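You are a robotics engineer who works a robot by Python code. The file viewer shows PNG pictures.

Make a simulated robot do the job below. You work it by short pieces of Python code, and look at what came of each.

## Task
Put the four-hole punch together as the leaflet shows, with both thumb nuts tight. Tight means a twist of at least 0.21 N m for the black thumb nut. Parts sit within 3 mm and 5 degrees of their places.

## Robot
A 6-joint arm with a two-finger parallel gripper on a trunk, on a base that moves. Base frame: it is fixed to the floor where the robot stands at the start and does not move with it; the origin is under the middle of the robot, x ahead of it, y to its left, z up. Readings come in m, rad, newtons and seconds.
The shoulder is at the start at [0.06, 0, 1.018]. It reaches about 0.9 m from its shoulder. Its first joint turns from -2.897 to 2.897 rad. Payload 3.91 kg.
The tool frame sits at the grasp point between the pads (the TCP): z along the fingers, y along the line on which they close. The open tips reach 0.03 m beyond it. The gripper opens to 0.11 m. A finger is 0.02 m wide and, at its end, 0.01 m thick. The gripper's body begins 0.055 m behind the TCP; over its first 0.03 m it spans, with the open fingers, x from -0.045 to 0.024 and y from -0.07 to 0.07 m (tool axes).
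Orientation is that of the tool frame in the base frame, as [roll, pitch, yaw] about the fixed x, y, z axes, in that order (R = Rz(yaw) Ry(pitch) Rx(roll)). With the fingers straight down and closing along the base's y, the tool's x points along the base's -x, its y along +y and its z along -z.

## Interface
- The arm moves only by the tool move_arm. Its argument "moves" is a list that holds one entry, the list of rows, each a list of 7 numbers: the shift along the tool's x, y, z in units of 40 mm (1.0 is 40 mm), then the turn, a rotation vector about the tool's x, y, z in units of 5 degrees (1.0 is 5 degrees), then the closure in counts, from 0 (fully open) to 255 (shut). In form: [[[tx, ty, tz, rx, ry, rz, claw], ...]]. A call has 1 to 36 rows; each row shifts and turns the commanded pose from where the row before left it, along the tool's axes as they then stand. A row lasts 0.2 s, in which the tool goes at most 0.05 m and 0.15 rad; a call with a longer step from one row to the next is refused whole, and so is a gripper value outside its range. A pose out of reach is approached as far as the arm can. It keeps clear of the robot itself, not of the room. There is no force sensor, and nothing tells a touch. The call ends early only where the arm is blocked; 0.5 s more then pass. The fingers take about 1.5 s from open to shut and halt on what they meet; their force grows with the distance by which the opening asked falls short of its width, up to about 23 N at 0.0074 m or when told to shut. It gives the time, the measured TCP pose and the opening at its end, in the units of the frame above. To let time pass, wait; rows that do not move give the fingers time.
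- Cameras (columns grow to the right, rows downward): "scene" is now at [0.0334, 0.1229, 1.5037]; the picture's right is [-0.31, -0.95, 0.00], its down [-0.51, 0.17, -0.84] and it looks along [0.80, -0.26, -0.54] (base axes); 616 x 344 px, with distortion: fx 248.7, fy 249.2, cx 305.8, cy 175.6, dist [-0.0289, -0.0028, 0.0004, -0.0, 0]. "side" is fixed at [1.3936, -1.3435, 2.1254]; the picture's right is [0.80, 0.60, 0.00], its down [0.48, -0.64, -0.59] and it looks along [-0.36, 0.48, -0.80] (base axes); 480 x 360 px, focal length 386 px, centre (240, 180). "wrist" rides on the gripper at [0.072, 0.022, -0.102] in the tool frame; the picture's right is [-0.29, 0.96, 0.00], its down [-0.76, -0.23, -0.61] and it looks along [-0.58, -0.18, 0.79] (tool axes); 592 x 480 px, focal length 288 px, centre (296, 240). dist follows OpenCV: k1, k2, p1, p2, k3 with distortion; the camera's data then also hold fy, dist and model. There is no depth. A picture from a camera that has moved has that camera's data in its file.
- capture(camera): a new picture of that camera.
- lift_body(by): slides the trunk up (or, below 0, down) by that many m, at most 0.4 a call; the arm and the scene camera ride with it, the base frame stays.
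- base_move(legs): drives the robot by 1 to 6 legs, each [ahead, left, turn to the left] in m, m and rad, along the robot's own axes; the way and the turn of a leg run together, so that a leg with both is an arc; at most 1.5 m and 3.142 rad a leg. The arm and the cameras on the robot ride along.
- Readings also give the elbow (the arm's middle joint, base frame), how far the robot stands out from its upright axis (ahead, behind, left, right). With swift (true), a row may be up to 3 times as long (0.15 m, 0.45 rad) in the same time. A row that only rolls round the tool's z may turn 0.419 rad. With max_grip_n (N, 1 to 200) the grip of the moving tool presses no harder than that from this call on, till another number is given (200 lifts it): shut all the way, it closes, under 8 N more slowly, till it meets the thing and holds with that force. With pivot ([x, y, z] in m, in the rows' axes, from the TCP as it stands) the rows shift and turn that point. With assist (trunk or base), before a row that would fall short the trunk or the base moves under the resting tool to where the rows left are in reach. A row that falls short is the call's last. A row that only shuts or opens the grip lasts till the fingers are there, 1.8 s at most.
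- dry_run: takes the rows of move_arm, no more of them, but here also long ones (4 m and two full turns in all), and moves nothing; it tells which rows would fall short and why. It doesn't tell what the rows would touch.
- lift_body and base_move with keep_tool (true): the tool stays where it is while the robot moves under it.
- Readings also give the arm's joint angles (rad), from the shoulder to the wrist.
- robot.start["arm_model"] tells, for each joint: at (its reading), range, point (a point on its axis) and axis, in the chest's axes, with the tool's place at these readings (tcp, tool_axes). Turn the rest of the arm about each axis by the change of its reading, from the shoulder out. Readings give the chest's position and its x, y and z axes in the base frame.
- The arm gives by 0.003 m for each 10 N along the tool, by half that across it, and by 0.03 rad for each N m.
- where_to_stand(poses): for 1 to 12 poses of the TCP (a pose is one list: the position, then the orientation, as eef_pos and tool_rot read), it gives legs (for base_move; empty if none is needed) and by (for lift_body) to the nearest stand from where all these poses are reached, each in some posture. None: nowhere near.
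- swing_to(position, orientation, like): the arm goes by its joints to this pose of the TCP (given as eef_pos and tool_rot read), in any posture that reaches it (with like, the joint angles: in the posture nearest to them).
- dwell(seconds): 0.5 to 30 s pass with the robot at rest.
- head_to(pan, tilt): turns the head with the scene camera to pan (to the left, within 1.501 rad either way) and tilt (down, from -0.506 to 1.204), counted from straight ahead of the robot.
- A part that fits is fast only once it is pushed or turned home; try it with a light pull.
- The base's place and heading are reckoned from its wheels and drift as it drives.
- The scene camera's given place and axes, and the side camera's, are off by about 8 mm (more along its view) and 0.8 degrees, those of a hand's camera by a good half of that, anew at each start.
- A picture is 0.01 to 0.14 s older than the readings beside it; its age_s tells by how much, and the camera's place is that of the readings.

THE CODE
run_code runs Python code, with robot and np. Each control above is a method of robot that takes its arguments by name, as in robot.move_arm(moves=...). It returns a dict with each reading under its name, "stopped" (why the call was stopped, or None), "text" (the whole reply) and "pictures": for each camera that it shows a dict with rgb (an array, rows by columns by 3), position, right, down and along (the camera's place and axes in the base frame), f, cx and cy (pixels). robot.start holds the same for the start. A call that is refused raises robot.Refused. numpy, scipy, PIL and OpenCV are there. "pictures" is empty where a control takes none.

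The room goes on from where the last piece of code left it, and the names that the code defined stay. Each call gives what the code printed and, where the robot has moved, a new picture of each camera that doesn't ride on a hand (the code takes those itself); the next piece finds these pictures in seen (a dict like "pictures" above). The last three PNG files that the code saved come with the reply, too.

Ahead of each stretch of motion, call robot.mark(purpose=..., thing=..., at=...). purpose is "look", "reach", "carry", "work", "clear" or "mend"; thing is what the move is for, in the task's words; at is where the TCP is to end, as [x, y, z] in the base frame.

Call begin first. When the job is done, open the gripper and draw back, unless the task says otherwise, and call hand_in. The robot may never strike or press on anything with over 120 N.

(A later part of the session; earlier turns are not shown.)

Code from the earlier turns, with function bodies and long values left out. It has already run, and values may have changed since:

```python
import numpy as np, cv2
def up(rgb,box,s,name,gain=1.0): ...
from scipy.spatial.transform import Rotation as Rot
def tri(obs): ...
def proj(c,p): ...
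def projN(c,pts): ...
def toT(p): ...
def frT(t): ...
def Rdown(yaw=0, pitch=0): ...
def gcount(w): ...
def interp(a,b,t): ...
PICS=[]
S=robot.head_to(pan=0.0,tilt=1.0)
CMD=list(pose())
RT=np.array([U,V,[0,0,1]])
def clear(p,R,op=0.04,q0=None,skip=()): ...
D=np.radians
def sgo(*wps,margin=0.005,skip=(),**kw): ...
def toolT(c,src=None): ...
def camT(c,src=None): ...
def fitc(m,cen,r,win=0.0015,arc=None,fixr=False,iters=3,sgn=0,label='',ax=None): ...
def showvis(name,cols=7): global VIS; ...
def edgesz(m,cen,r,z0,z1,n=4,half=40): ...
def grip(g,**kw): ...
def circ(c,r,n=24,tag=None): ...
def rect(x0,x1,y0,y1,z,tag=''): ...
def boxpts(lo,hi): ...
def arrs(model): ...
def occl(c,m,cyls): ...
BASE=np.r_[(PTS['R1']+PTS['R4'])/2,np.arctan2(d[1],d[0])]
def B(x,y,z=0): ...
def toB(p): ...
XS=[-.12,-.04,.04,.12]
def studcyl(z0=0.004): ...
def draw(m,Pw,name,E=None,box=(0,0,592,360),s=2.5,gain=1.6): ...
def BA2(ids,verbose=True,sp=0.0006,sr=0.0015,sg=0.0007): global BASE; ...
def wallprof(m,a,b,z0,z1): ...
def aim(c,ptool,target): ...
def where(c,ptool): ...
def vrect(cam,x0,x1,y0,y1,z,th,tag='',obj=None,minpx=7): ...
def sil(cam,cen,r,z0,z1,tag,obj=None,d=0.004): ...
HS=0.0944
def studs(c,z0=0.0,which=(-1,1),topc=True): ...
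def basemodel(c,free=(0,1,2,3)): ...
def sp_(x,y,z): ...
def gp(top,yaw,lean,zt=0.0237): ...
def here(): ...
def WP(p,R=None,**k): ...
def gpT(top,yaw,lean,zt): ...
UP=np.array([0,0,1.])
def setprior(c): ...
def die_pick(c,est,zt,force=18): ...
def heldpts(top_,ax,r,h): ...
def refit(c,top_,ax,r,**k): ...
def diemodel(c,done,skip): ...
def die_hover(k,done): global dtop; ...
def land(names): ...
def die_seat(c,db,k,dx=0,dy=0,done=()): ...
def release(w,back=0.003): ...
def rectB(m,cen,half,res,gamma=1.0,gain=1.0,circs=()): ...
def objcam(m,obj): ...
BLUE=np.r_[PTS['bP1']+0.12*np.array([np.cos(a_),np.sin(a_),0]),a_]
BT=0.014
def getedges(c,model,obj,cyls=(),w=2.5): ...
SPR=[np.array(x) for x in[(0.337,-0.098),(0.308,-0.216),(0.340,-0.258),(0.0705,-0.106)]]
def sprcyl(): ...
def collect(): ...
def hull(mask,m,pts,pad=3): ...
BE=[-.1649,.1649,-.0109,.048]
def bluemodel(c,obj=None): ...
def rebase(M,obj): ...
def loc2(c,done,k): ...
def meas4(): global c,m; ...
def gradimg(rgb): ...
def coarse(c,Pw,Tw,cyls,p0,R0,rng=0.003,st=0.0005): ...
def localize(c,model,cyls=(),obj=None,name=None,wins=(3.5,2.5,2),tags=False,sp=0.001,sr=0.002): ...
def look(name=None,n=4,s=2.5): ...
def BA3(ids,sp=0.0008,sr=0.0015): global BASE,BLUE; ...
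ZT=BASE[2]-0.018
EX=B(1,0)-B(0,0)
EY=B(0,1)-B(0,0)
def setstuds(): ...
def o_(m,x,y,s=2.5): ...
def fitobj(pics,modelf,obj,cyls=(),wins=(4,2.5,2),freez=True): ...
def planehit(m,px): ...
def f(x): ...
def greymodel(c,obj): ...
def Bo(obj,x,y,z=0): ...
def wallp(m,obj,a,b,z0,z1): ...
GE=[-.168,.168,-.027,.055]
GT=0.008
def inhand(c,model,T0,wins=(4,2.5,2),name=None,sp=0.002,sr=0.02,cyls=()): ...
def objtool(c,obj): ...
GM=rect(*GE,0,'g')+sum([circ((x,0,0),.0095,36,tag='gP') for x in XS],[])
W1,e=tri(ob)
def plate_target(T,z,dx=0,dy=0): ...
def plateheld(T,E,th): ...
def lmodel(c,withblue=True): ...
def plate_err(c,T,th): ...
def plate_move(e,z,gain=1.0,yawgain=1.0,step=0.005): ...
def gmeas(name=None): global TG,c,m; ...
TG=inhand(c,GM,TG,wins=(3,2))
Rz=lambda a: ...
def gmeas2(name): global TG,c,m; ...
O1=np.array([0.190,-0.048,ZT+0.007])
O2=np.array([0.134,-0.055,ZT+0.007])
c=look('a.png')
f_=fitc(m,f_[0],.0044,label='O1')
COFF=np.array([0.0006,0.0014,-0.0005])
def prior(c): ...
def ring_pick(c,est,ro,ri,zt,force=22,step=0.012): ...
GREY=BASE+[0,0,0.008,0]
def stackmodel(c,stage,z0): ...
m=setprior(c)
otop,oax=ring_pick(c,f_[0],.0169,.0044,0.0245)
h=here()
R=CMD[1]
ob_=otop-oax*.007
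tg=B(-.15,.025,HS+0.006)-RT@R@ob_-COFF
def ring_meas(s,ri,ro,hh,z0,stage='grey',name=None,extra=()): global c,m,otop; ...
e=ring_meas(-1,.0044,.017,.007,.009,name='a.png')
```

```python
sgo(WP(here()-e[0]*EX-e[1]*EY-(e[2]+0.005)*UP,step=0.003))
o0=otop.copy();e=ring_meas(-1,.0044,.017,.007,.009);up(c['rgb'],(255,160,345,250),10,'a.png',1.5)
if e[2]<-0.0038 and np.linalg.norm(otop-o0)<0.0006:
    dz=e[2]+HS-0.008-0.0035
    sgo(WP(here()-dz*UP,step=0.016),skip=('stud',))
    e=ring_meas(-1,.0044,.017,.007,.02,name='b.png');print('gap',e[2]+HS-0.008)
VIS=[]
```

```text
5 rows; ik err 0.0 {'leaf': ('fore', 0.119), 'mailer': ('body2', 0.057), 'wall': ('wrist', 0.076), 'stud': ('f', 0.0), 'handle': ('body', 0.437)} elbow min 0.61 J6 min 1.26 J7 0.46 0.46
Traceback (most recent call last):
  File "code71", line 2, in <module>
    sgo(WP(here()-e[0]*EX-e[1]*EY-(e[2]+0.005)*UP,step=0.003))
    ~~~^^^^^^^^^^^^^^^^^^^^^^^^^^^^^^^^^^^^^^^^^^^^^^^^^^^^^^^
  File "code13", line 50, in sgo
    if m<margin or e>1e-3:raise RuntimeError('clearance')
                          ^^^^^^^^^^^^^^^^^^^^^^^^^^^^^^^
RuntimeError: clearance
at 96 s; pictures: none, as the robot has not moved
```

```python
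def check(ps,skip=()):
    best={};q=np.array(S['joint angles']);emax=0;qs=[]
    for p,R,g in ps:
        q,e,o=clear(p,R,S['opening'] if g==255 else 0.11*(1-g/255),q,skip);emax=max(emax,e);qs.append(q)
        for n,v in o.items():
            if n not in best or v[1]<best[n][1]:best[n]=v
    qs=np.array(qs)
    print(len(ps),'rows; ik',round(emax,4),{k:v for k,v in best.items() if v[1]<0.05},'elbow',qs[:,3].min().round(2),'J6',qs[:,5].min().round(2),'J7',qs[:,6].min().round(2),qs[:,6].max().round(2))
    return min(v[1] for v in best.values()),emax
sgo(WP(here()-e[0]*EX-e[1]*EY-(e[2]+0.005)*UP,step=0.003))
o0=otop.copy();e=ring_meas(-1,.0044,.017,.007,.009);up(c['rgb'],(255,160,345,250),10,'a.png',1.5)
if e[2]<-0.0038 and np.linalg.norm(otop-o0)<0.0006:
    dz=e[2]+HS-0.008-0.0035
    sgo(WP(here()-dz*UP,step=0.016),skip=('stud',))
    e=ring_meas(-1,.0044,.017,.007,.02,name='b.png');print('gap',e[2]+HS-0.008)
VIS=[]
```

```text
5 rows; ik 0.0 {'stud': ('f', 0.011)} elbow 0.61 J6 1.26 J7 0.46 0.46
t 96.8 T [ 0.4561 -0.0929  0.9395] err mm [ 0.8  1.3 -2.3] rot deg [-0.38  0.27  0.09] open 0.033 q [-0.461, 1.278, 0.0, 0.597, -0.003, 1.271, 0.463] chestz 1.1427
pic 55
loc 55 n 254 med 0.24 tool [ 0.4556 -0.0932  0.941 ] d prior [-0.31 -0.12  0.31] [-0.05  0.    0.01] sd [0.28 0.15 0.4 ] act-cmd [ 0.34  1.1  -0.85]
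{'B': (56, 0.17), 'S-1a': (8, 0.01), 'S-1b': (9, 0.08), 'S1a': (7, -0.23), 'S1b': (7, 0.26), 'gB': (61, -0.38), 'gP': (96, -0.41), 'gR': (10, -0.02)}
bore vs stud tip [ 0.4811 -0.0427 -5.0211] in hand [-0.0005  0.      0.0245]
6 rows; ik 0.0 {} elbow 0.58 J6 1.16 J7 0.46 0.46
t 98.5 T [ 0.4541 -0.0922  0.8624] err mm [-1.2  2.  -1.6] rot deg [ 0.   -0.18  0.03] open 0.033 q [-0.463, 1.41, 0.0, 0.571, -0.003, 1.157, 0.466] chestz 1.1427
pic 56
loc 56 n 206 med 0.26 tool [ 0.4551 -0.092   0.8629] d prior [-0.41  0.5   0.13] [-0.02 -0.08  0.01] sd [0.23 0.11 0.31] act-cmd [-0.2   2.26 -1.08]
{'B': (62, 0.19), 'S-1a': (7, -0.1), 'S-1b': (7, -0.06), 'gB': (58, -0.24), 'gP': (72, -0.36)}
bore vs stud tip [ -0.8474  -0.4417 -83.1317] in hand [-0.0002 -0.      0.0245]
gap 0.0032683031803769705
at 98 s; pictures: scene, side, a.png, b.png
```

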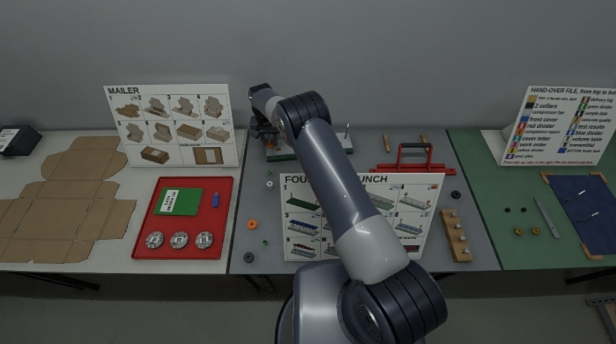

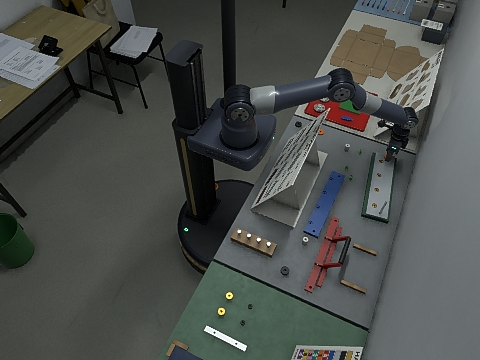

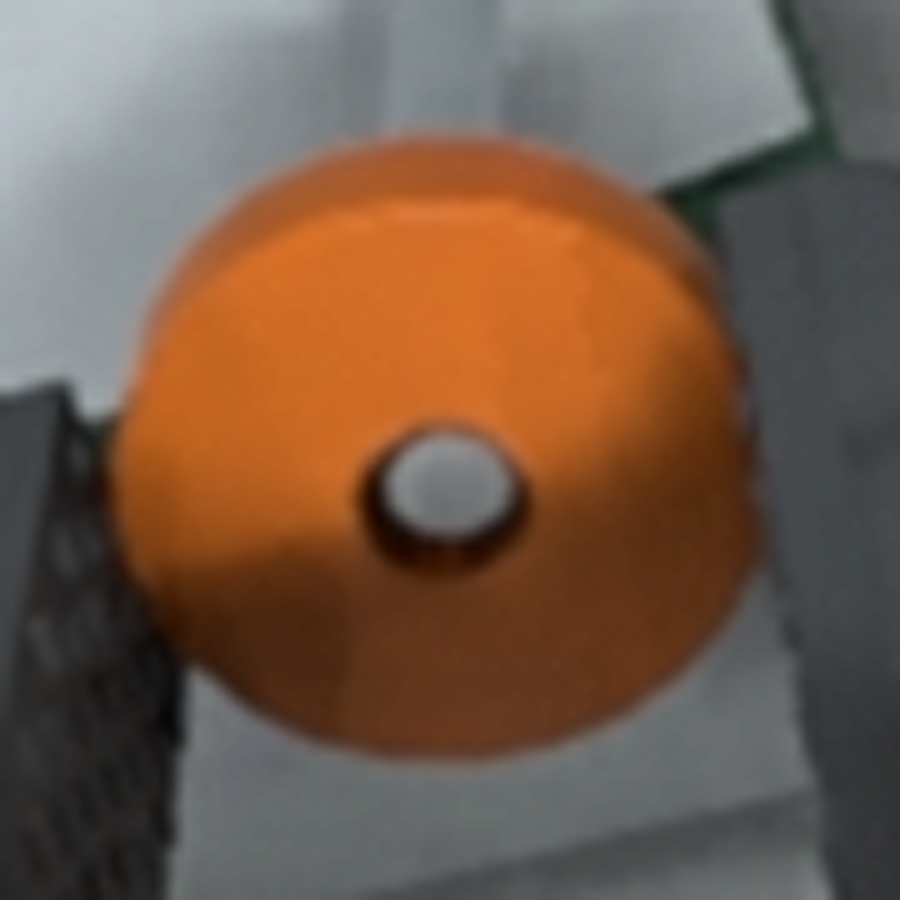

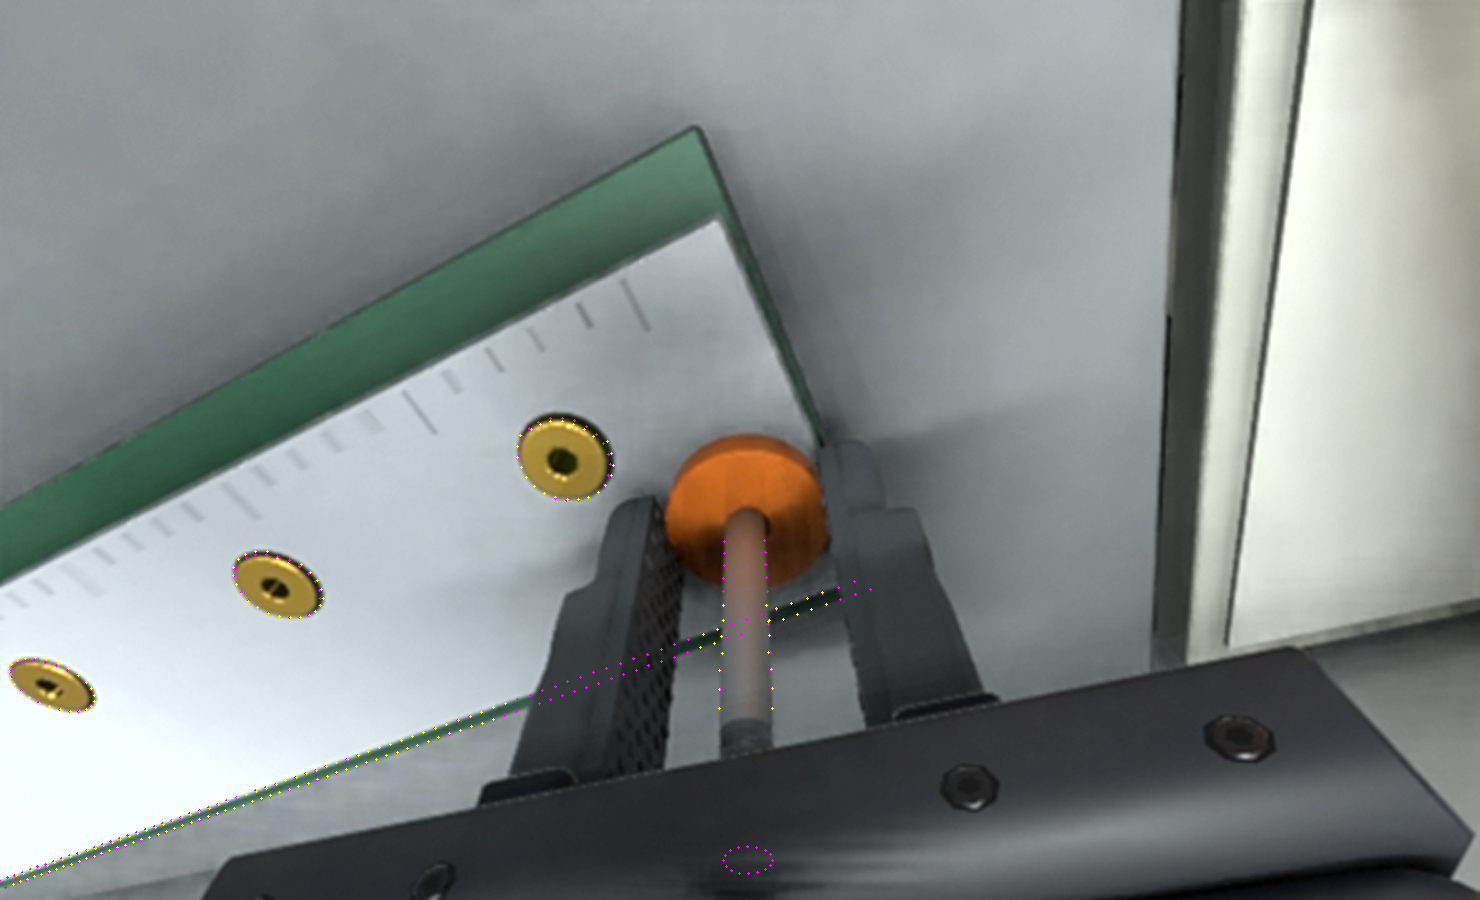

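```python
sgo(WP(here()-0.0015*UP),skip=('stud',))
h=here();robot.mark(purpose='clear',thing='orange spacer',at=list(frT(h+[-0.04,0,0.05])))
grip(gcount(0.05))
m=setprior(PICS[52]);O2=fitc(m,O2,.0169,win=.004)[0];print(O2)
robot.mark(purpose='reach',thing='orange spacer',at=list(frT(O2+0.025*UP)))
sgo(WP(h+[-0.002,0,0.05],r=0.025,step=0.03),WP([0.33,-0.06,0.925],r=0.06),WP(O2+[0.005,0,0.095],r=0.03),WP(O2+0.055*UP-COFF,step=0.025),margin=0.002)
c=look();setprior(c);otop,oax=ring_pick(c,O2,.0169,.0044,0.0245)
h=here();R=CMD[1];ob_=otop-oax*.007
tg=B(.15,.025,HS+0.006)-RT@R@ob_-COFF
robot.mark(purpose='carry',thing='orange spacer',at=list(frT(B(.15,.025,0.045))))
sgo(WP(h+[0.01,0.003,0.09],r=0.05,step=0.035),WP([0.31,-0.065,0.95],r=0.08),WP(tg+[-0.04,0.03,0.025],r=0.04),WP(tg+0.012*UP,r=0.01,step=0.025),WP(tg,step=0.008))
e=ring_meas(1,.0044,.017,.007,.009,name='a.png');showvis('b.png')
```

```text
1 rows; ik 0.0 {} elbow 0.58 J6 1.16 J7 0.46 0.46
t 98.9 T [ 0.4566 -0.0926  0.8606] err mm [ 1.3  1.7 -1.9] rot deg [-0.22  0.07 -0.02] open 0.033 q [-0.463, 1.417, 0.0, 0.56, -0.003, 1.164, 0.466] chestz 1.1427
t 99.7 T [ 0.455  -0.0914  0.8609] err mm [-0.3  2.9 -1.6] rot deg [-0.28  0.06 -0.02] open 0.0498 q [-0.463, 1.419, 0.0, 0.559, -0.003, 1.168, 0.466] chestz 1.1427
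[ 0.1347 -0.0543  0.8091]
11 rows; ik 0.0 {'leaf': ('body2', 0.044), 'stud': ('body', 0.019)} elbow 0.59 J6 0.51 J7 0.46 0.9
t 103.1 T [ 0.1345 -0.0552  0.8626] err mm [ 0.3  0.5 -2. ] rot deg [-0.28  0.06 -0.02] open 0.0498 q [-0.894, 0.96, 0.0, 1.663, -0.002, 0.522, 0.899] chestz 1.1418
pic 57
part at [ 0.1346 -0.0542  0.8091]
4 rows; ik 0.0 {'leaf': ('body2', 0.044)} elbow 1.65 J6 0.46 J7 0.9 0.9
t 104.3 T [ 0.1331 -0.0543  0.832 ] err mm [-0.9  0.6 -2.4] rot deg [-0.28  0.06 -0.02] open 0.0498 q [-0.895, 1.04, 0.0, 1.637, -0.002, 0.466, 0.901] chestz 1.1418
t 105.1 T [ 0.1329 -0.0548  0.8325] err mm [-1.1  0.1 -1.9] rot deg [0.12 0.14 0.09] open 0.0324 q [-0.894, 1.038, 0.0, 1.642, 0.009, 0.459, 0.888] chestz 1.1418
pic 58
in hand [-0.0006  0.0002  0.0241] [ 0.0018  0.0028 -1.    ] shift [0.3306 0.3181 0.    ]
18 rows; ik 0.0 {'leaf': ('body2', 0.044), 'wall': ('body', 0.045), 'stud': ('f', 0.014)} elbow 0.8 J6 0.49 J7 -0.01 0.9
t 109.8 T [ 0.4957 -0.3908  0.9486] err mm [ 0.9  1.  -3.5] rot deg [0.22 0.22 0.09] open 0.0324 q [0.016, 1.169, 0.0, 0.796, 0.003, 1.18, -0.014] chestz 1.1422
pic 59
loc 59 n 182 med 0.25 tool [ 0.495  -0.3916  0.9509] d prior [-0.33 -0.81  0.34] [-0.01 -0.06 -0.1 ] sd [0.28 0.23 0.33] act-cmd [ 0.28  0.16 -1.22]
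{'B': (45, 0.23), 'S1a': (11, -0.78), 'S1b': (12, 0.97), 'gB': (49, -0.15), 'gP': (48, -0.46), 'gR': (17, 0.11)}
bore vs stud tip [ 1.0262 -0.6635  5.282 ] in hand [-0.0005  0.0002  0.0241]
at 110 s; pictures: scene, side, a.png, b.png
```

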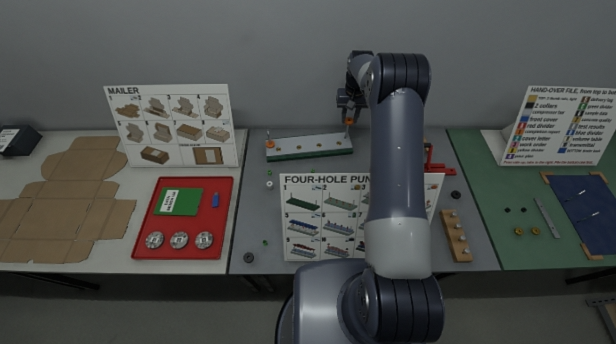

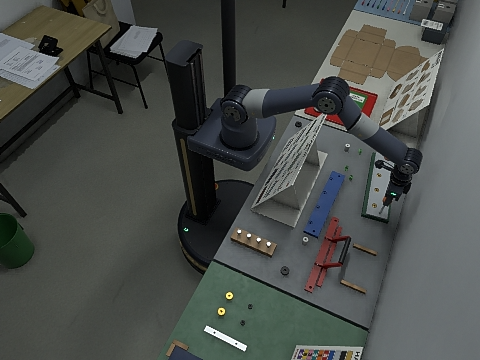

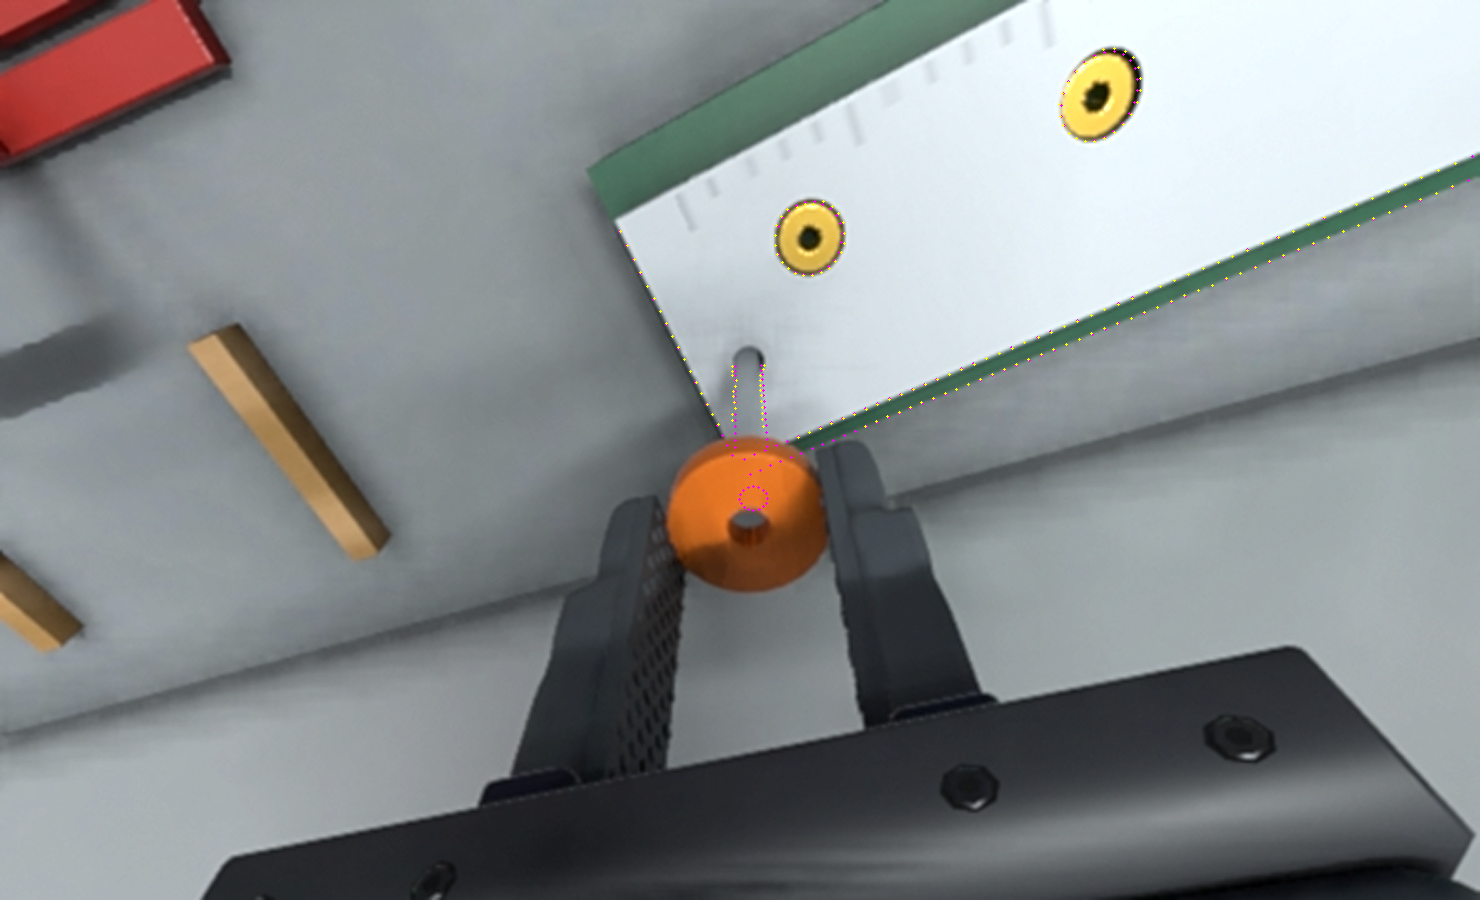

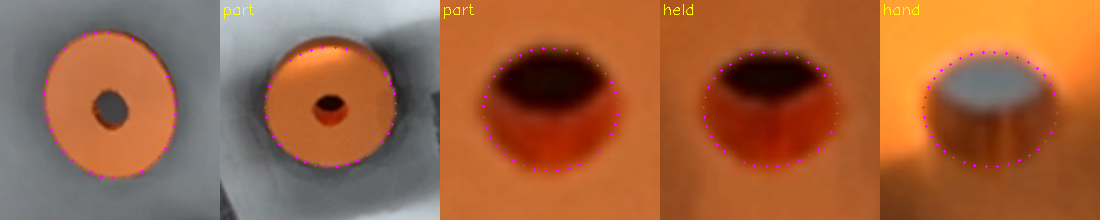

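```python
sgo(WP(here()-0.0005*EX+0.0005*EY-(e[2]+0.005)*UP,step=0.003))
o0=otop.copy();e=ring_meas(1,.0044,.017,.007,.009);up(c['rgb'],(255,160,345,250),8,'a.png',1.5)
if e[2]<-0.0038 and np.linalg.norm(otop-o0)<0.0006:
    dz=e[2]+HS-0.008-0.002
    sgo(WP(here()-dz*UP,step=0.016),skip=('stud',))
    e=ring_meas(1,.0044,.017,.007,.02,name='b.png');print('gap',e[2]+HS-0.008)
VIS=[]
for yaw in(90,-90):
  for lean in(0,10,-10):
    p,R=gp(Bo(BLUE,0,0.0185),yaw+np.degrees(BLUE[3])+90,lean,0.0175);q,e_,o=clear(p,R,0.072,np.array([0,1.2,0,1.2,0,.8,-D(yaw)]));print(yaw,lean,o['leaf'],q.round(2))
```

```text
5 rows; ik 0.0 {'wall': ('body', 0.045), 'stud': ('f', 0.011)} elbow 0.8 J6 1.16 J7 -0.01 -0.01
t 111.2 T [ 0.4952 -0.3905  0.9394] err mm [ 0.1  0.7 -2.5] rot deg [0.11 0.2  0.09] open 0.0324 q [0.012, 1.183, 0.0, 0.798, 0.002, 1.161, -0.01] chestz 1.1422
pic 60
loc 60 n 166 med 0.24 tool [ 0.4947 -0.3902  0.9407] d prior [-0.75 -0.31  0.36] [ 0.01 -0.06 -0.07] sd [0.27 0.22 0.31] act-cmd [-0.52  0.96 -1.17]
{'B': (43, 0.21), 'S1a': (9, -0.76), 'S1b': (8, 1.07), 'gB': (42, -0.15), 'gP': (48, -0.38), 'gR': (16, 0.09)}
bore vs stud tip [-0.6372 -0.5761 -4.9498] in hand [-0.0007  0.0005  0.0241]
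6 rows; ik 0.0 {'wall': ('body', 0.045)} elbow 0.77 J6 1.05 J7 -0.01 -0.01
t 112.9 T [ 0.4964 -0.3887  0.8623] err mm [ 1.2  2.5 -0.1] rot deg [0.12 0.14 0.09] open 0.0309 q [0.012, 1.326, 0.0, 0.763, 0.002, 1.054, -0.01] chestz 1.1422
pic 61
loc 61 n 133 med 0.34 tool [ 0.4968 -0.3905  0.8613] d prior [ 0.66 -0.82 -1.01] [-0.08 -0.11 -0.02] sd [0.14 0.1  0.17] act-cmd [ 1.6   0.71 -1.14]
{'B': (31, 0.31), 'S1a': (7, -1.23), 'S1b': (7, 1.52), 'gB': (30, -0.31), 'gP': (46, -0.41), 'gR': (12, 0.13)}
bore vs stud tip [  0.1702  -0.2705 -84.3761] in hand [0.001  0.0001 0.0241]
gap 0.0020238560743475256
90 0 ('f', 0.02) [ 0.1   1.03  0.    1.67 -0.    0.44 -1.64]
90 10 ('f', 0.02) [ 0.19  1.04  0.    1.65  0.36  0.5  -2.06]
90 -10 ('f', 0.02) [ 0.    1.04  0.    1.67 -0.4   0.47 -1.19]
-90 0 ('f', 0.02) [ 0.1   1.03  0.    1.67 -0.    0.44  1.5 ]
-90 10 ('f', 0.02) [ 0.    1.04  0.    1.67 -0.4   0.47  1.95]
-90 -10 ('f', 0.02) [0.19 1.04 0.   1.65 0.36 0.5  1.08]
at 113 s; pictures: scene, side, a.png, b.png
```

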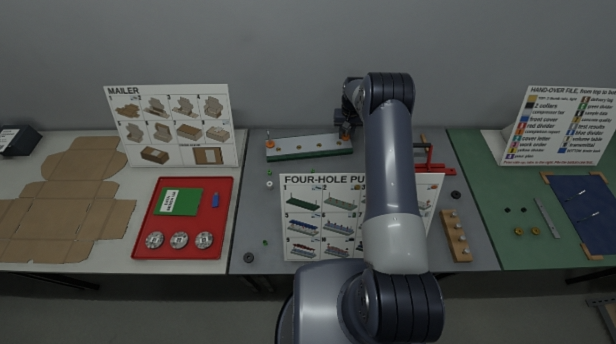

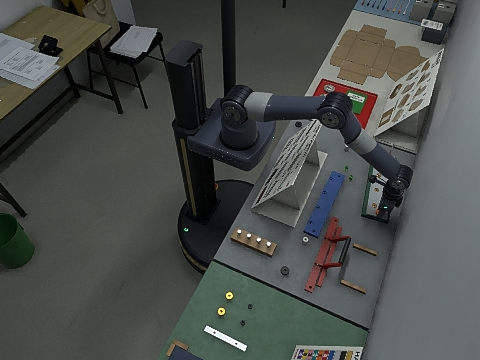

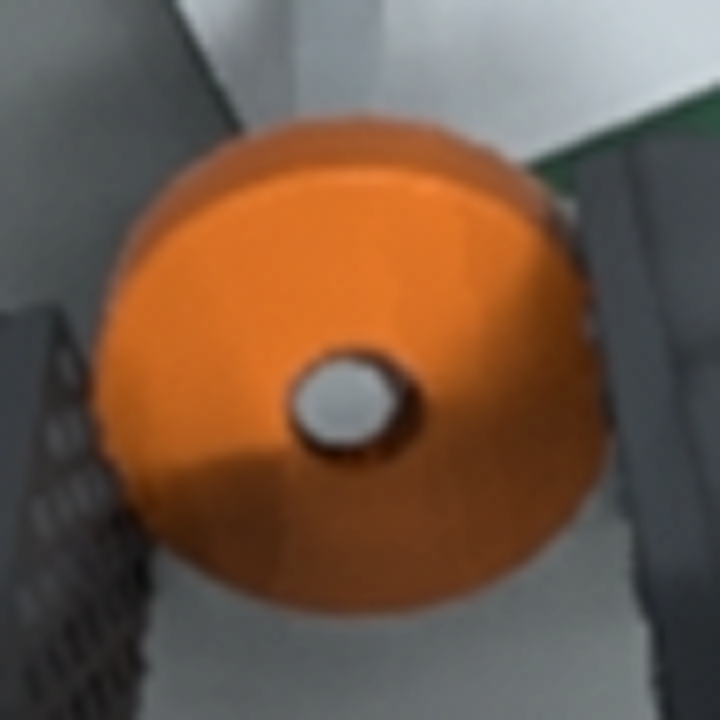

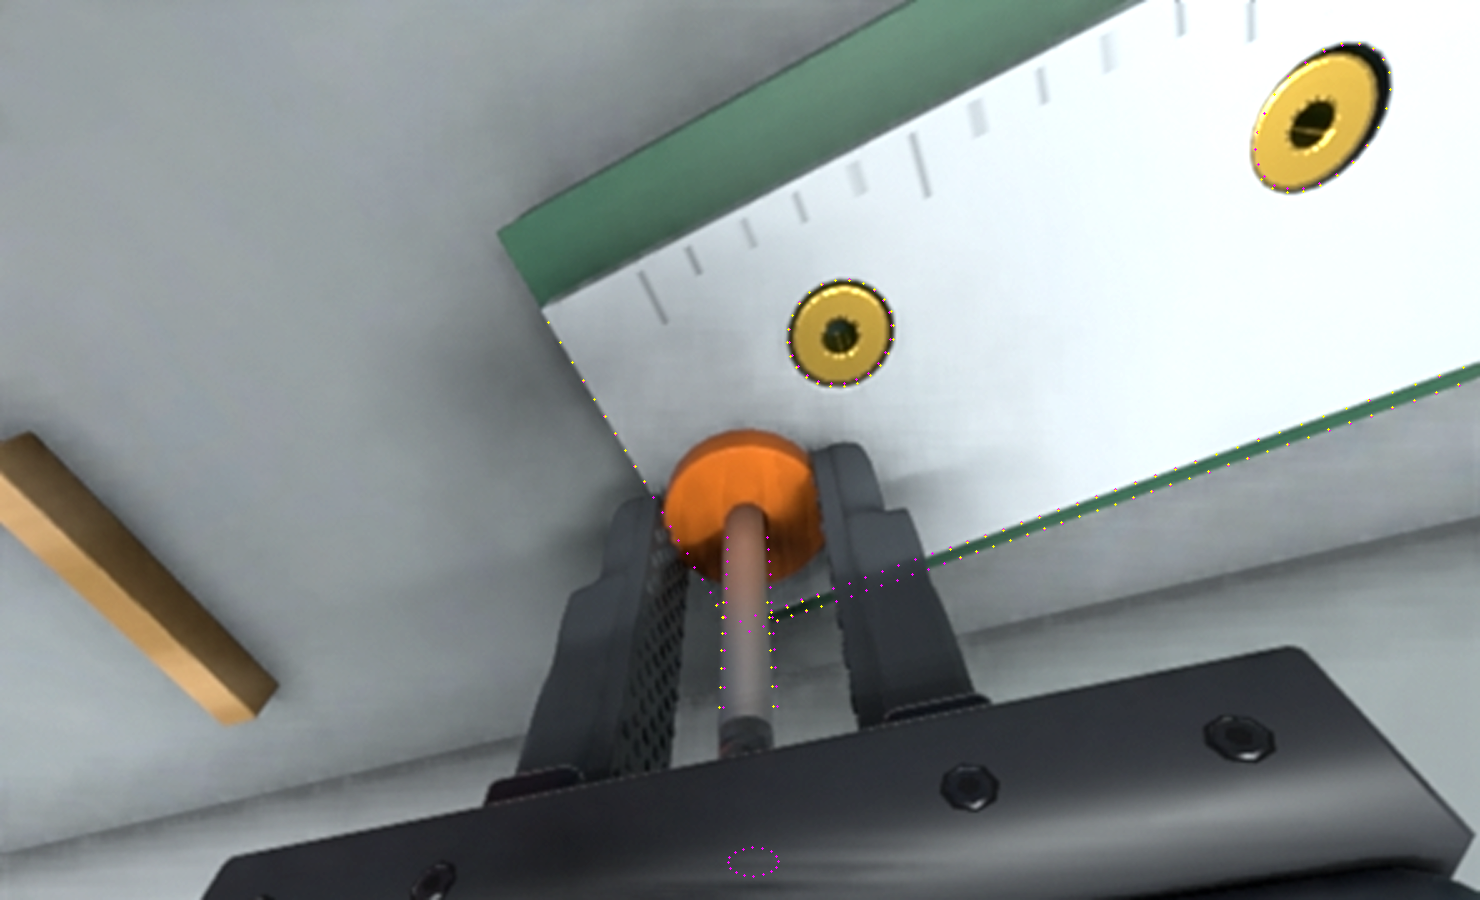

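```python
h=here();robot.mark(purpose='clear',thing='orange spacer',at=list(frT(h+[-0.04,0,0.05])))
grip(gcount(0.05))
yb_=np.degrees(BLUE[3])+90;Rb=Rdown(D(90+yb_),0);bc=Bo(BLUE,0,0.0185)
robot.mark(purpose='reach',thing='blue plate',at=list(frT(bc+0.0175*UP)))
sgo(WP(h+[-0.002,0,0.05],r=0.025,step=0.03),WP([0.42,-0.395,0.925],Rdown(D(10),0),r=0.03),WP(bc+[0.015,0,0.105],Rb,g=gcount(0.075),r=0.02),WP(bc+0.075*UP-COFF,step=0.02),margin=0.002)
c=look('a.png');c['ref']=prior(c);m=localize(c,bluemodel(c),obj=BLUE,tags=True)
B2_=fitobj([c],lambda c,o:vrect(camT(c),-.17,.17,-.04,.065,0,.018,obj=o)+sil(camT(c),(.15,.025),.004,0.02,0.072,'S',obj=o),BASE,freez=False);print((B2_-BASE)*1e3)
```

```text
t 113.4 T [ 0.4961 -0.3897  0.8603] err mm [ 0.9  1.5 -2.1] rot deg [-0.    0.18  0.09] open 0.0501 q [0.01, 1.326, 0.0, 0.763, 0.002, 1.054, -0.009] chestz 1.1422
15 rows; ik 0.0 {'wall': ('body', 0.045), 'stud': ('body', 0.019)} elbow 0.79 J6 0.56 J7 -1.65 -0.01
t 116.8 T [ 0.2859 -0.4235  0.8895] err mm [ 0.8  2.  -2.1] rot deg [ 0.14 -0.13 -0.29] open 0.0747 q [0.099, 0.883, 0.0, 1.703, 0.005, 0.553, -1.648] chestz 1.1422
pic 62
loc 62 n 158 med 0.13 tool [ 0.2859 -0.4237  0.8905] d prior [0.23 0.25 0.03] [-0.01 -0.01  0.11] sd [0.16 0.21 0.22] act-cmd [ 0.86  1.78 -1.16]
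{'bB': (53, 0.01), 'bF': (48, 0.02), 'bP': (57, -0.34)}
obj [ 0.4528 -0.2443  0.8201 -1.4386] {'B': 2.33, 'F': 1.2, 'Fb': 1.25, 'R': 0.11, 'Rb': 0.37, 'Sa': -0.0, 'Sb': 0.0} [89]
[ 1.5527  0.5298  0.     -1.3854]
at 117 s; pictures: scene, side, a.png
```

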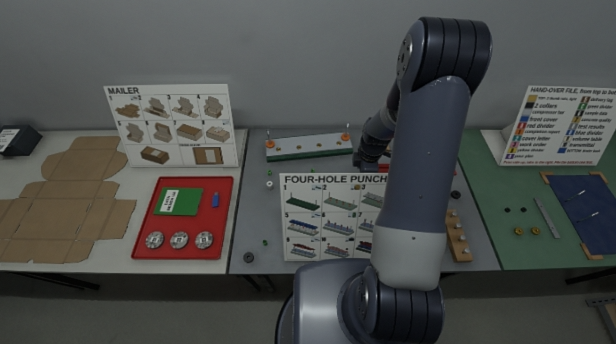

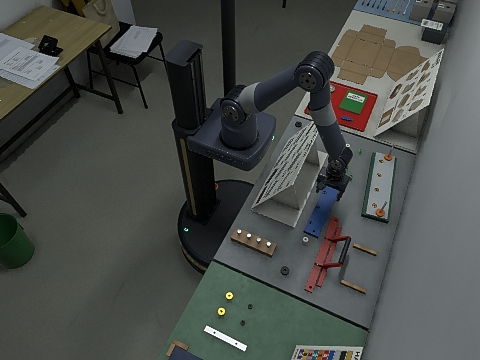

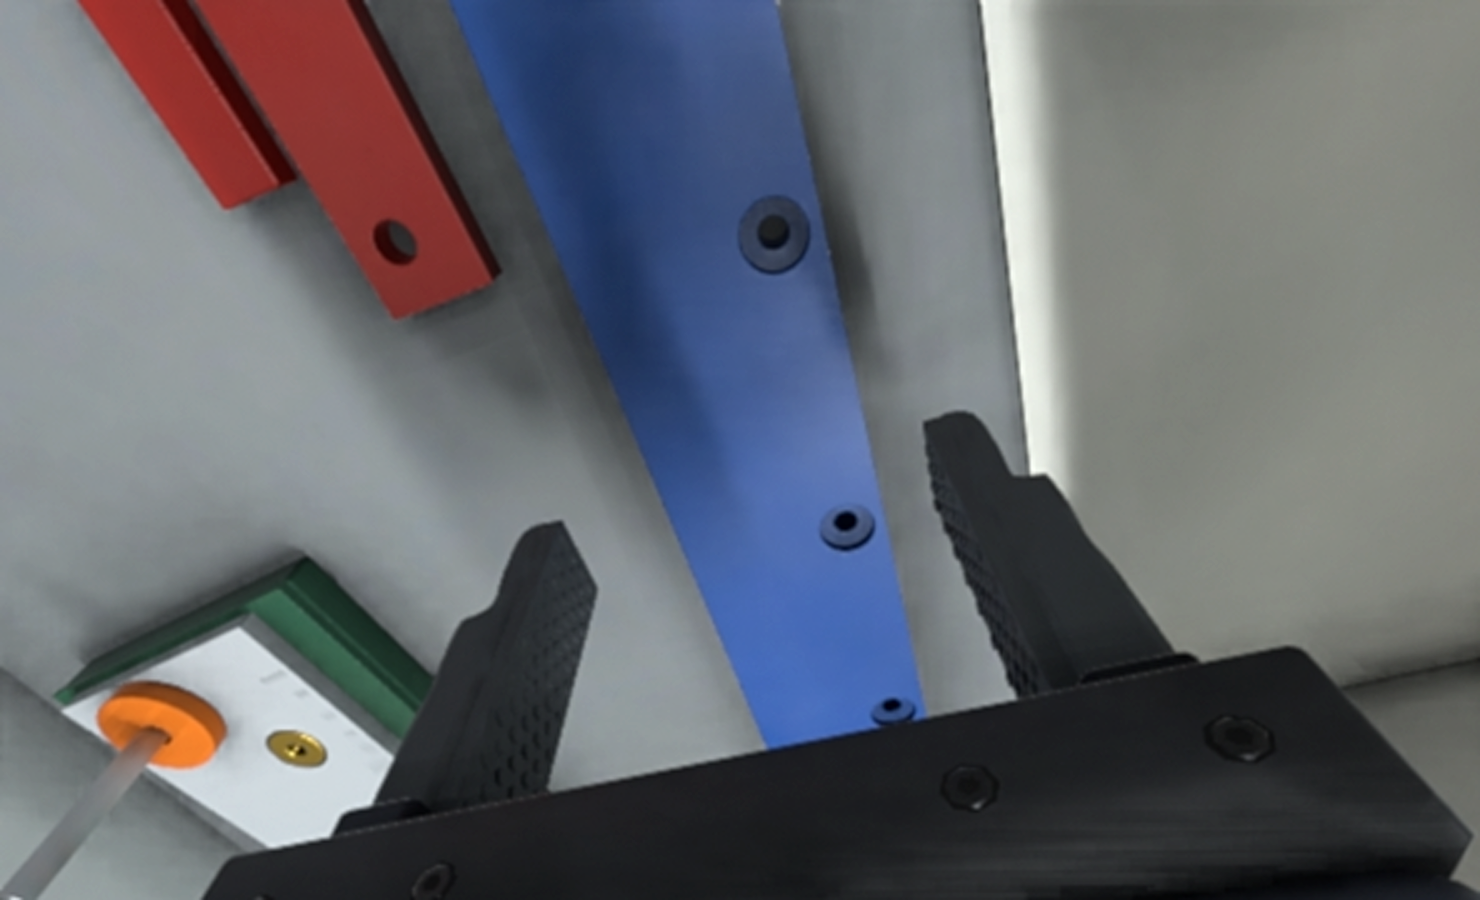

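```python
BM=rect(*BE,0,'b')+sum([circ((x,0,0),.00775,36,tag='bP') for x in XS],[])
tg=aim(c,[0,0,0.0185],bc);sgo(WP(tg,step=0.02));grip(255,max_grip_n=200)
c=look();c['ref']=prior(c);T1=inhand(c,BM,objtool(c,BLUE),wins=(6,3,2))
robot.mark(purpose='carry',thing='blue plate',at=list(frT(B(0,.0185,0.048))))
h=here();sgo(WP(h+[0.001,0,0.015],step=0.008))
c=look();TB=inhand(c,BM,T1,name='a.png')
# landmarks: spring tops and white sleeve from pictures with known poses
SP3=[]
for k in(1,2):
    ob=[]
    for i in(4,21,27,45,46):
        m=camT(PICS[i]);p0=np.array([*SPR[k],ZT+0.024])
        u,v=proj(m,p0)
        if 10<u<582 and 10<v<330:
            f_=fitc(m,p0,.007,win=.003,sgn=-1,label='%d sp%d'%(i,k));ob.append((m,*f_[2]));print(i,k,f_[0],f_[1])
    print(tri(ob))
showvis('b.png')
```

```text
4 rows; ik 0.0 {'leaf': ('f', 0.018)} elbow 1.67 J6 0.45 J7 -1.65 -1.65
t 118.0 T [ 0.2842 -0.4251  0.8338] err mm [-0.5  0.8 -2. ] rot deg [ 0.13 -0.07 -0.29] open 0.0747 q [0.103, 1.03, 0.0, 1.667, 0.007, 0.445, -1.651] chestz 1.1422
t 119.2 T [ 0.2854 -0.424   0.835 ] err mm [ 0.7  1.9 -0.8] rot deg [ 0.1   0.11 -0.23] open 0.059 q [0.101, 1.028, 0.0, 1.667, 0.003, 0.447, -1.648] chestz 1.1422
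pic 63
inhand n 123 med 0.21 t [0.     0.0187 0.0183] change [ 0.38  0.37 -1.08] [-0.77  0.06  0.04] {'bB': 0.03, 'bF': 0.13, 'bP': -0.26}
2 rows; ik 0.0 {'leaf': ('f', 0.028)} elbow 1.68 J6 0.46 J7 -1.65 -1.65
t 120.2 T [ 0.2864 -0.4237  0.8488] err mm [ 0.7  2.2 -2. ] rot deg [ 0.1   0.11 -0.23] open 0.059 q [0.101, 0.988, 0.0, 1.679, 0.003, 0.476, -1.646] chestz 1.1421
pic 64
inhand n 123 med 0.21 t [0.0001 0.0187 0.0181] change [ 0.07 -0.05 -0.19] [-0.46  0.13  0.03] {'bB': 0.02, 'bF': 0.09, 'bP': -0.27}
4 1 [ 0.3092 -0.2164  0.8261] 0.0069414494294499
27 1 [ 0.31   -0.2159  0.8261] 0.00655578019694457
45 1 [ 0.3067 -0.215   0.8261] 0.007967139470861005
46 1 [ 0.3094 -0.2136  0.8261] 0.007090014806270762
(array([ 0.3095, -0.2158,  0.8282]), [np.float64(0.0011474545288732022), np.float64(0.0007460582434368365), np.float64(0.0013328820760078392), np.float64(0.0017041611375800798)])
4 2 [ 0.3404 -0.2582  0.8261] 0.006544118840978833
21 2 [ 0.3406 -0.255   0.8261] 0.008545595201193409
27 2 [ 0.3418 -0.2575  0.8261] 0.006472162151473371
45 2 [ 0.3386 -0.2591  0.8261] 0.007134600963091871
46 2 [ 0.343  -0.2589  0.8261] 0.0068472394979693894
(array([ 0.3405, -0.2577,  0.8251]), [np.float64(0.0004804889639699414), np.float64(0.0025765519238014193), np.float64(0.0012802229080970905), np.float64(0.002569767624299355), np.float64(0.0018768246909266152)])
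at 120 s; pictures: scene, side, a.png, b.png
```

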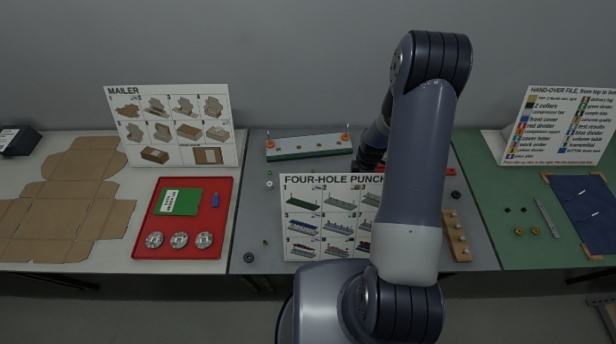

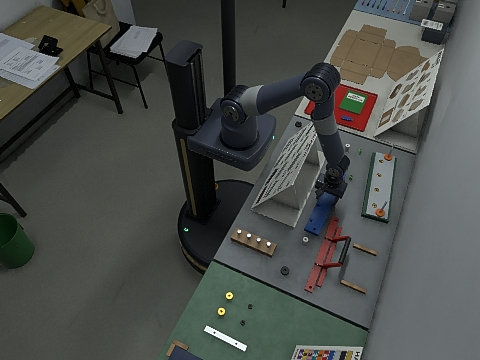

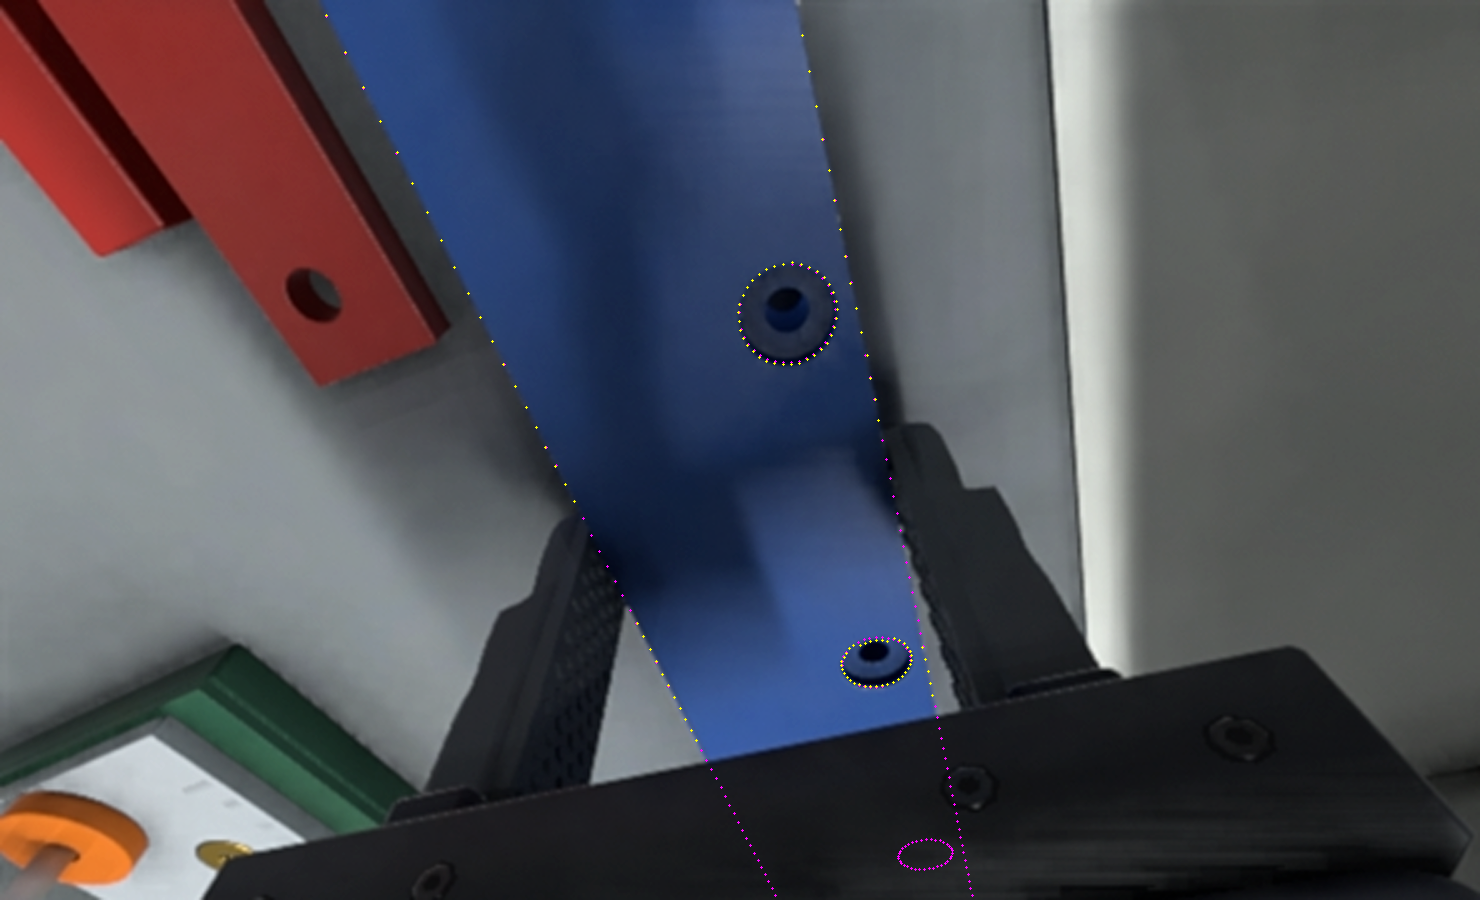

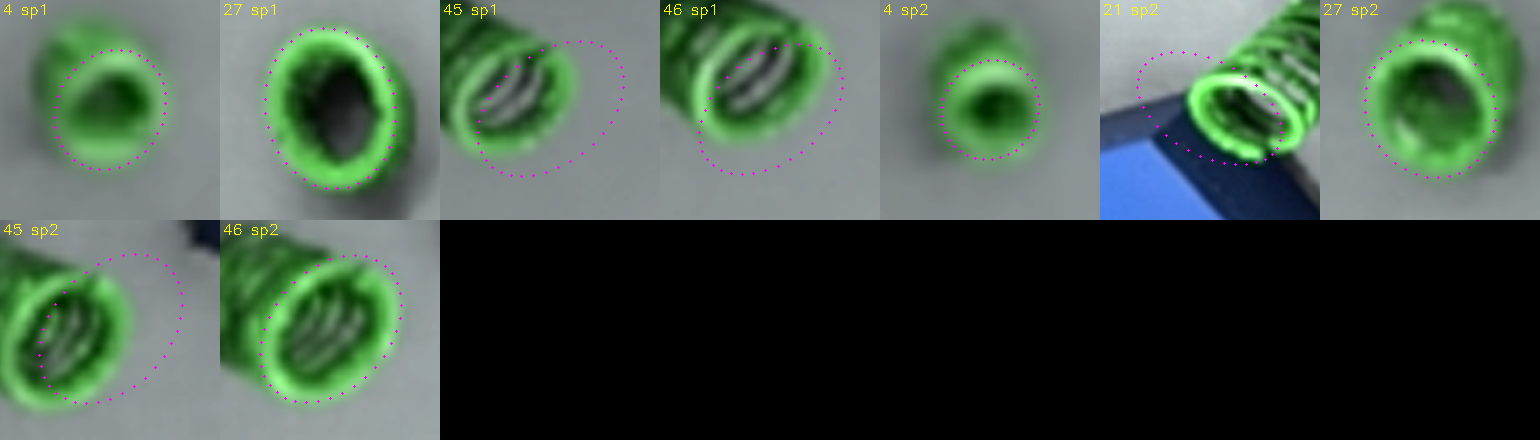

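```python
Rl=objtool(PICS[63],BLUE)[0];SR=np.array([0.002,0.02,0.02])
TB=inhand(PICS[64],BM,(Rl,TB[1]),sr=SR)
def tmatch(c,ref,pt,half=0.011,rng=0.004,res=0.0002):
    # where a point seen in picture ref lies in picture c (same height), by template matching
    def patch(m,h):
        xs=np.arange(-h,h+res/2,res);X,Y=np.meshgrid(xs,xs,indexing='ij');u,v=projN(m,np.stack([pt[0]+X,pt[1]+Y,pt[2]+0*X],-1))
        return cv2.remap(m['rgb'].astype(np.float32),u.astype(np.float32),v.astype(np.float32),cv2.INTER_CUBIC)
    A=patch(camT(ref),half);Bp=patch(camT(c),half+rng);r=cv2.matchTemplate(Bp,A,cv2.TM_CCOEFF_NORMED);i,j=np.unravel_index(r.argmax(),r.shape)
    return np.array([i*res-rng,j*res-rng,0]),float(r.max())
tg,Rt=plate_target(TB,HS+BT+0.010);tg=tg-COFF;print(tg)
h=here()
sgo(WP([h[0]+0.012,h[1],0.975],r=0.05,step=0.035),WP(tg+[-0.02,-0.02,0.022],Rt,r=0.03,step=0.04,rstep=0.05),WP(tg,step=0.012))
def bmeas(name=None):
    global c,m,TB
    c=look();TB=inhand(c,BM,TB,wins=(3,2),sr=SR);c['held']=plateheld(TB,BE,BT);c['ref']=prior(c)
    M=circ(toB(W1),.0101,30,'W1')+[x for x in vrect(camT(c),-.17,.17,-.04,.065,0,.018) if x[2]=='F']
    m=localize(c,M,name=name,tags=True);e=plate_err(c,TB,BT)
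    for p_ in([.3095,-.2158,.816],[.3405,-.2577,.816]):print('spring shift',[(toB(B(0,0)+d)*1e3,round(s_,2)) for d,s_ in[tmatch(c,PICS[i],np.array(p_)) for i in(45,46,47)]])
    return e
e=bmeas('a.png')
```

```text
inhand n 122 med 0.22 t [-0.0001  0.0188  0.0187] change [-0.19  0.12  0.57] [-0.04 -0.14  0.01] {'bB': 0.1, 'bF': 0.13, 'bP': -0.22}
[ 0.4693 -0.2439  0.9577]
13 rows; ik 0.0 {'leaf': ('f', 0.044)} elbow 0.86 J6 0.51 J7 -1.65 -1.47
t 123.4 T [ 0.4704 -0.2412  0.955 ] err mm [ 1.1  2.7 -2.7] rot deg [-0.05 -0.04 -0.22] open 0.059 q [-0.232, 1.133, 0.0, 0.852, 0.002, 1.155, -1.461] chestz 1.1419
pic 65
inhand n 122 med 0.18 t [-0.0005  0.0187  0.0191] change [-0.43 -0.08  0.42] [-0.05 -0.02  0.01] {'bB': 0.06, 'bF': 0.2, 'bP': -0.23}
loc 65 n 61 med 0.17 tool [ 0.4708 -0.2411  0.9566] d prior [0.65 0.76 0.28] [ 0.03 -0.01 -0.05] sd [0.33 0.65 0.62] act-cmd [ 1.49  2.78 -1.09]
{'F': (31, -0.02), 'W1': (30, -0.06)}
holes vs stud tips mm [[-1.65, 2.09, 9.06], [-1.65, 0.22, 8.89]]
spring shift [(array([ 0.1716, -0.2249,  0.    ]), 0.96), (array([ 0.1982, -0.0266,  0.    ]), 0.96), (array([ 0.1982, -0.0266,  0.    ]), 0.96)]
spring shift [(array([ 0.1716, -0.2249,  0.    ]), 0.95), (array([ 0.1716, -0.2249,  0.    ]), 0.96), (array([ 0.1982, -0.0266,  0.    ]), 0.93)]
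at 123 s; pictures: scene, side, a.png
```

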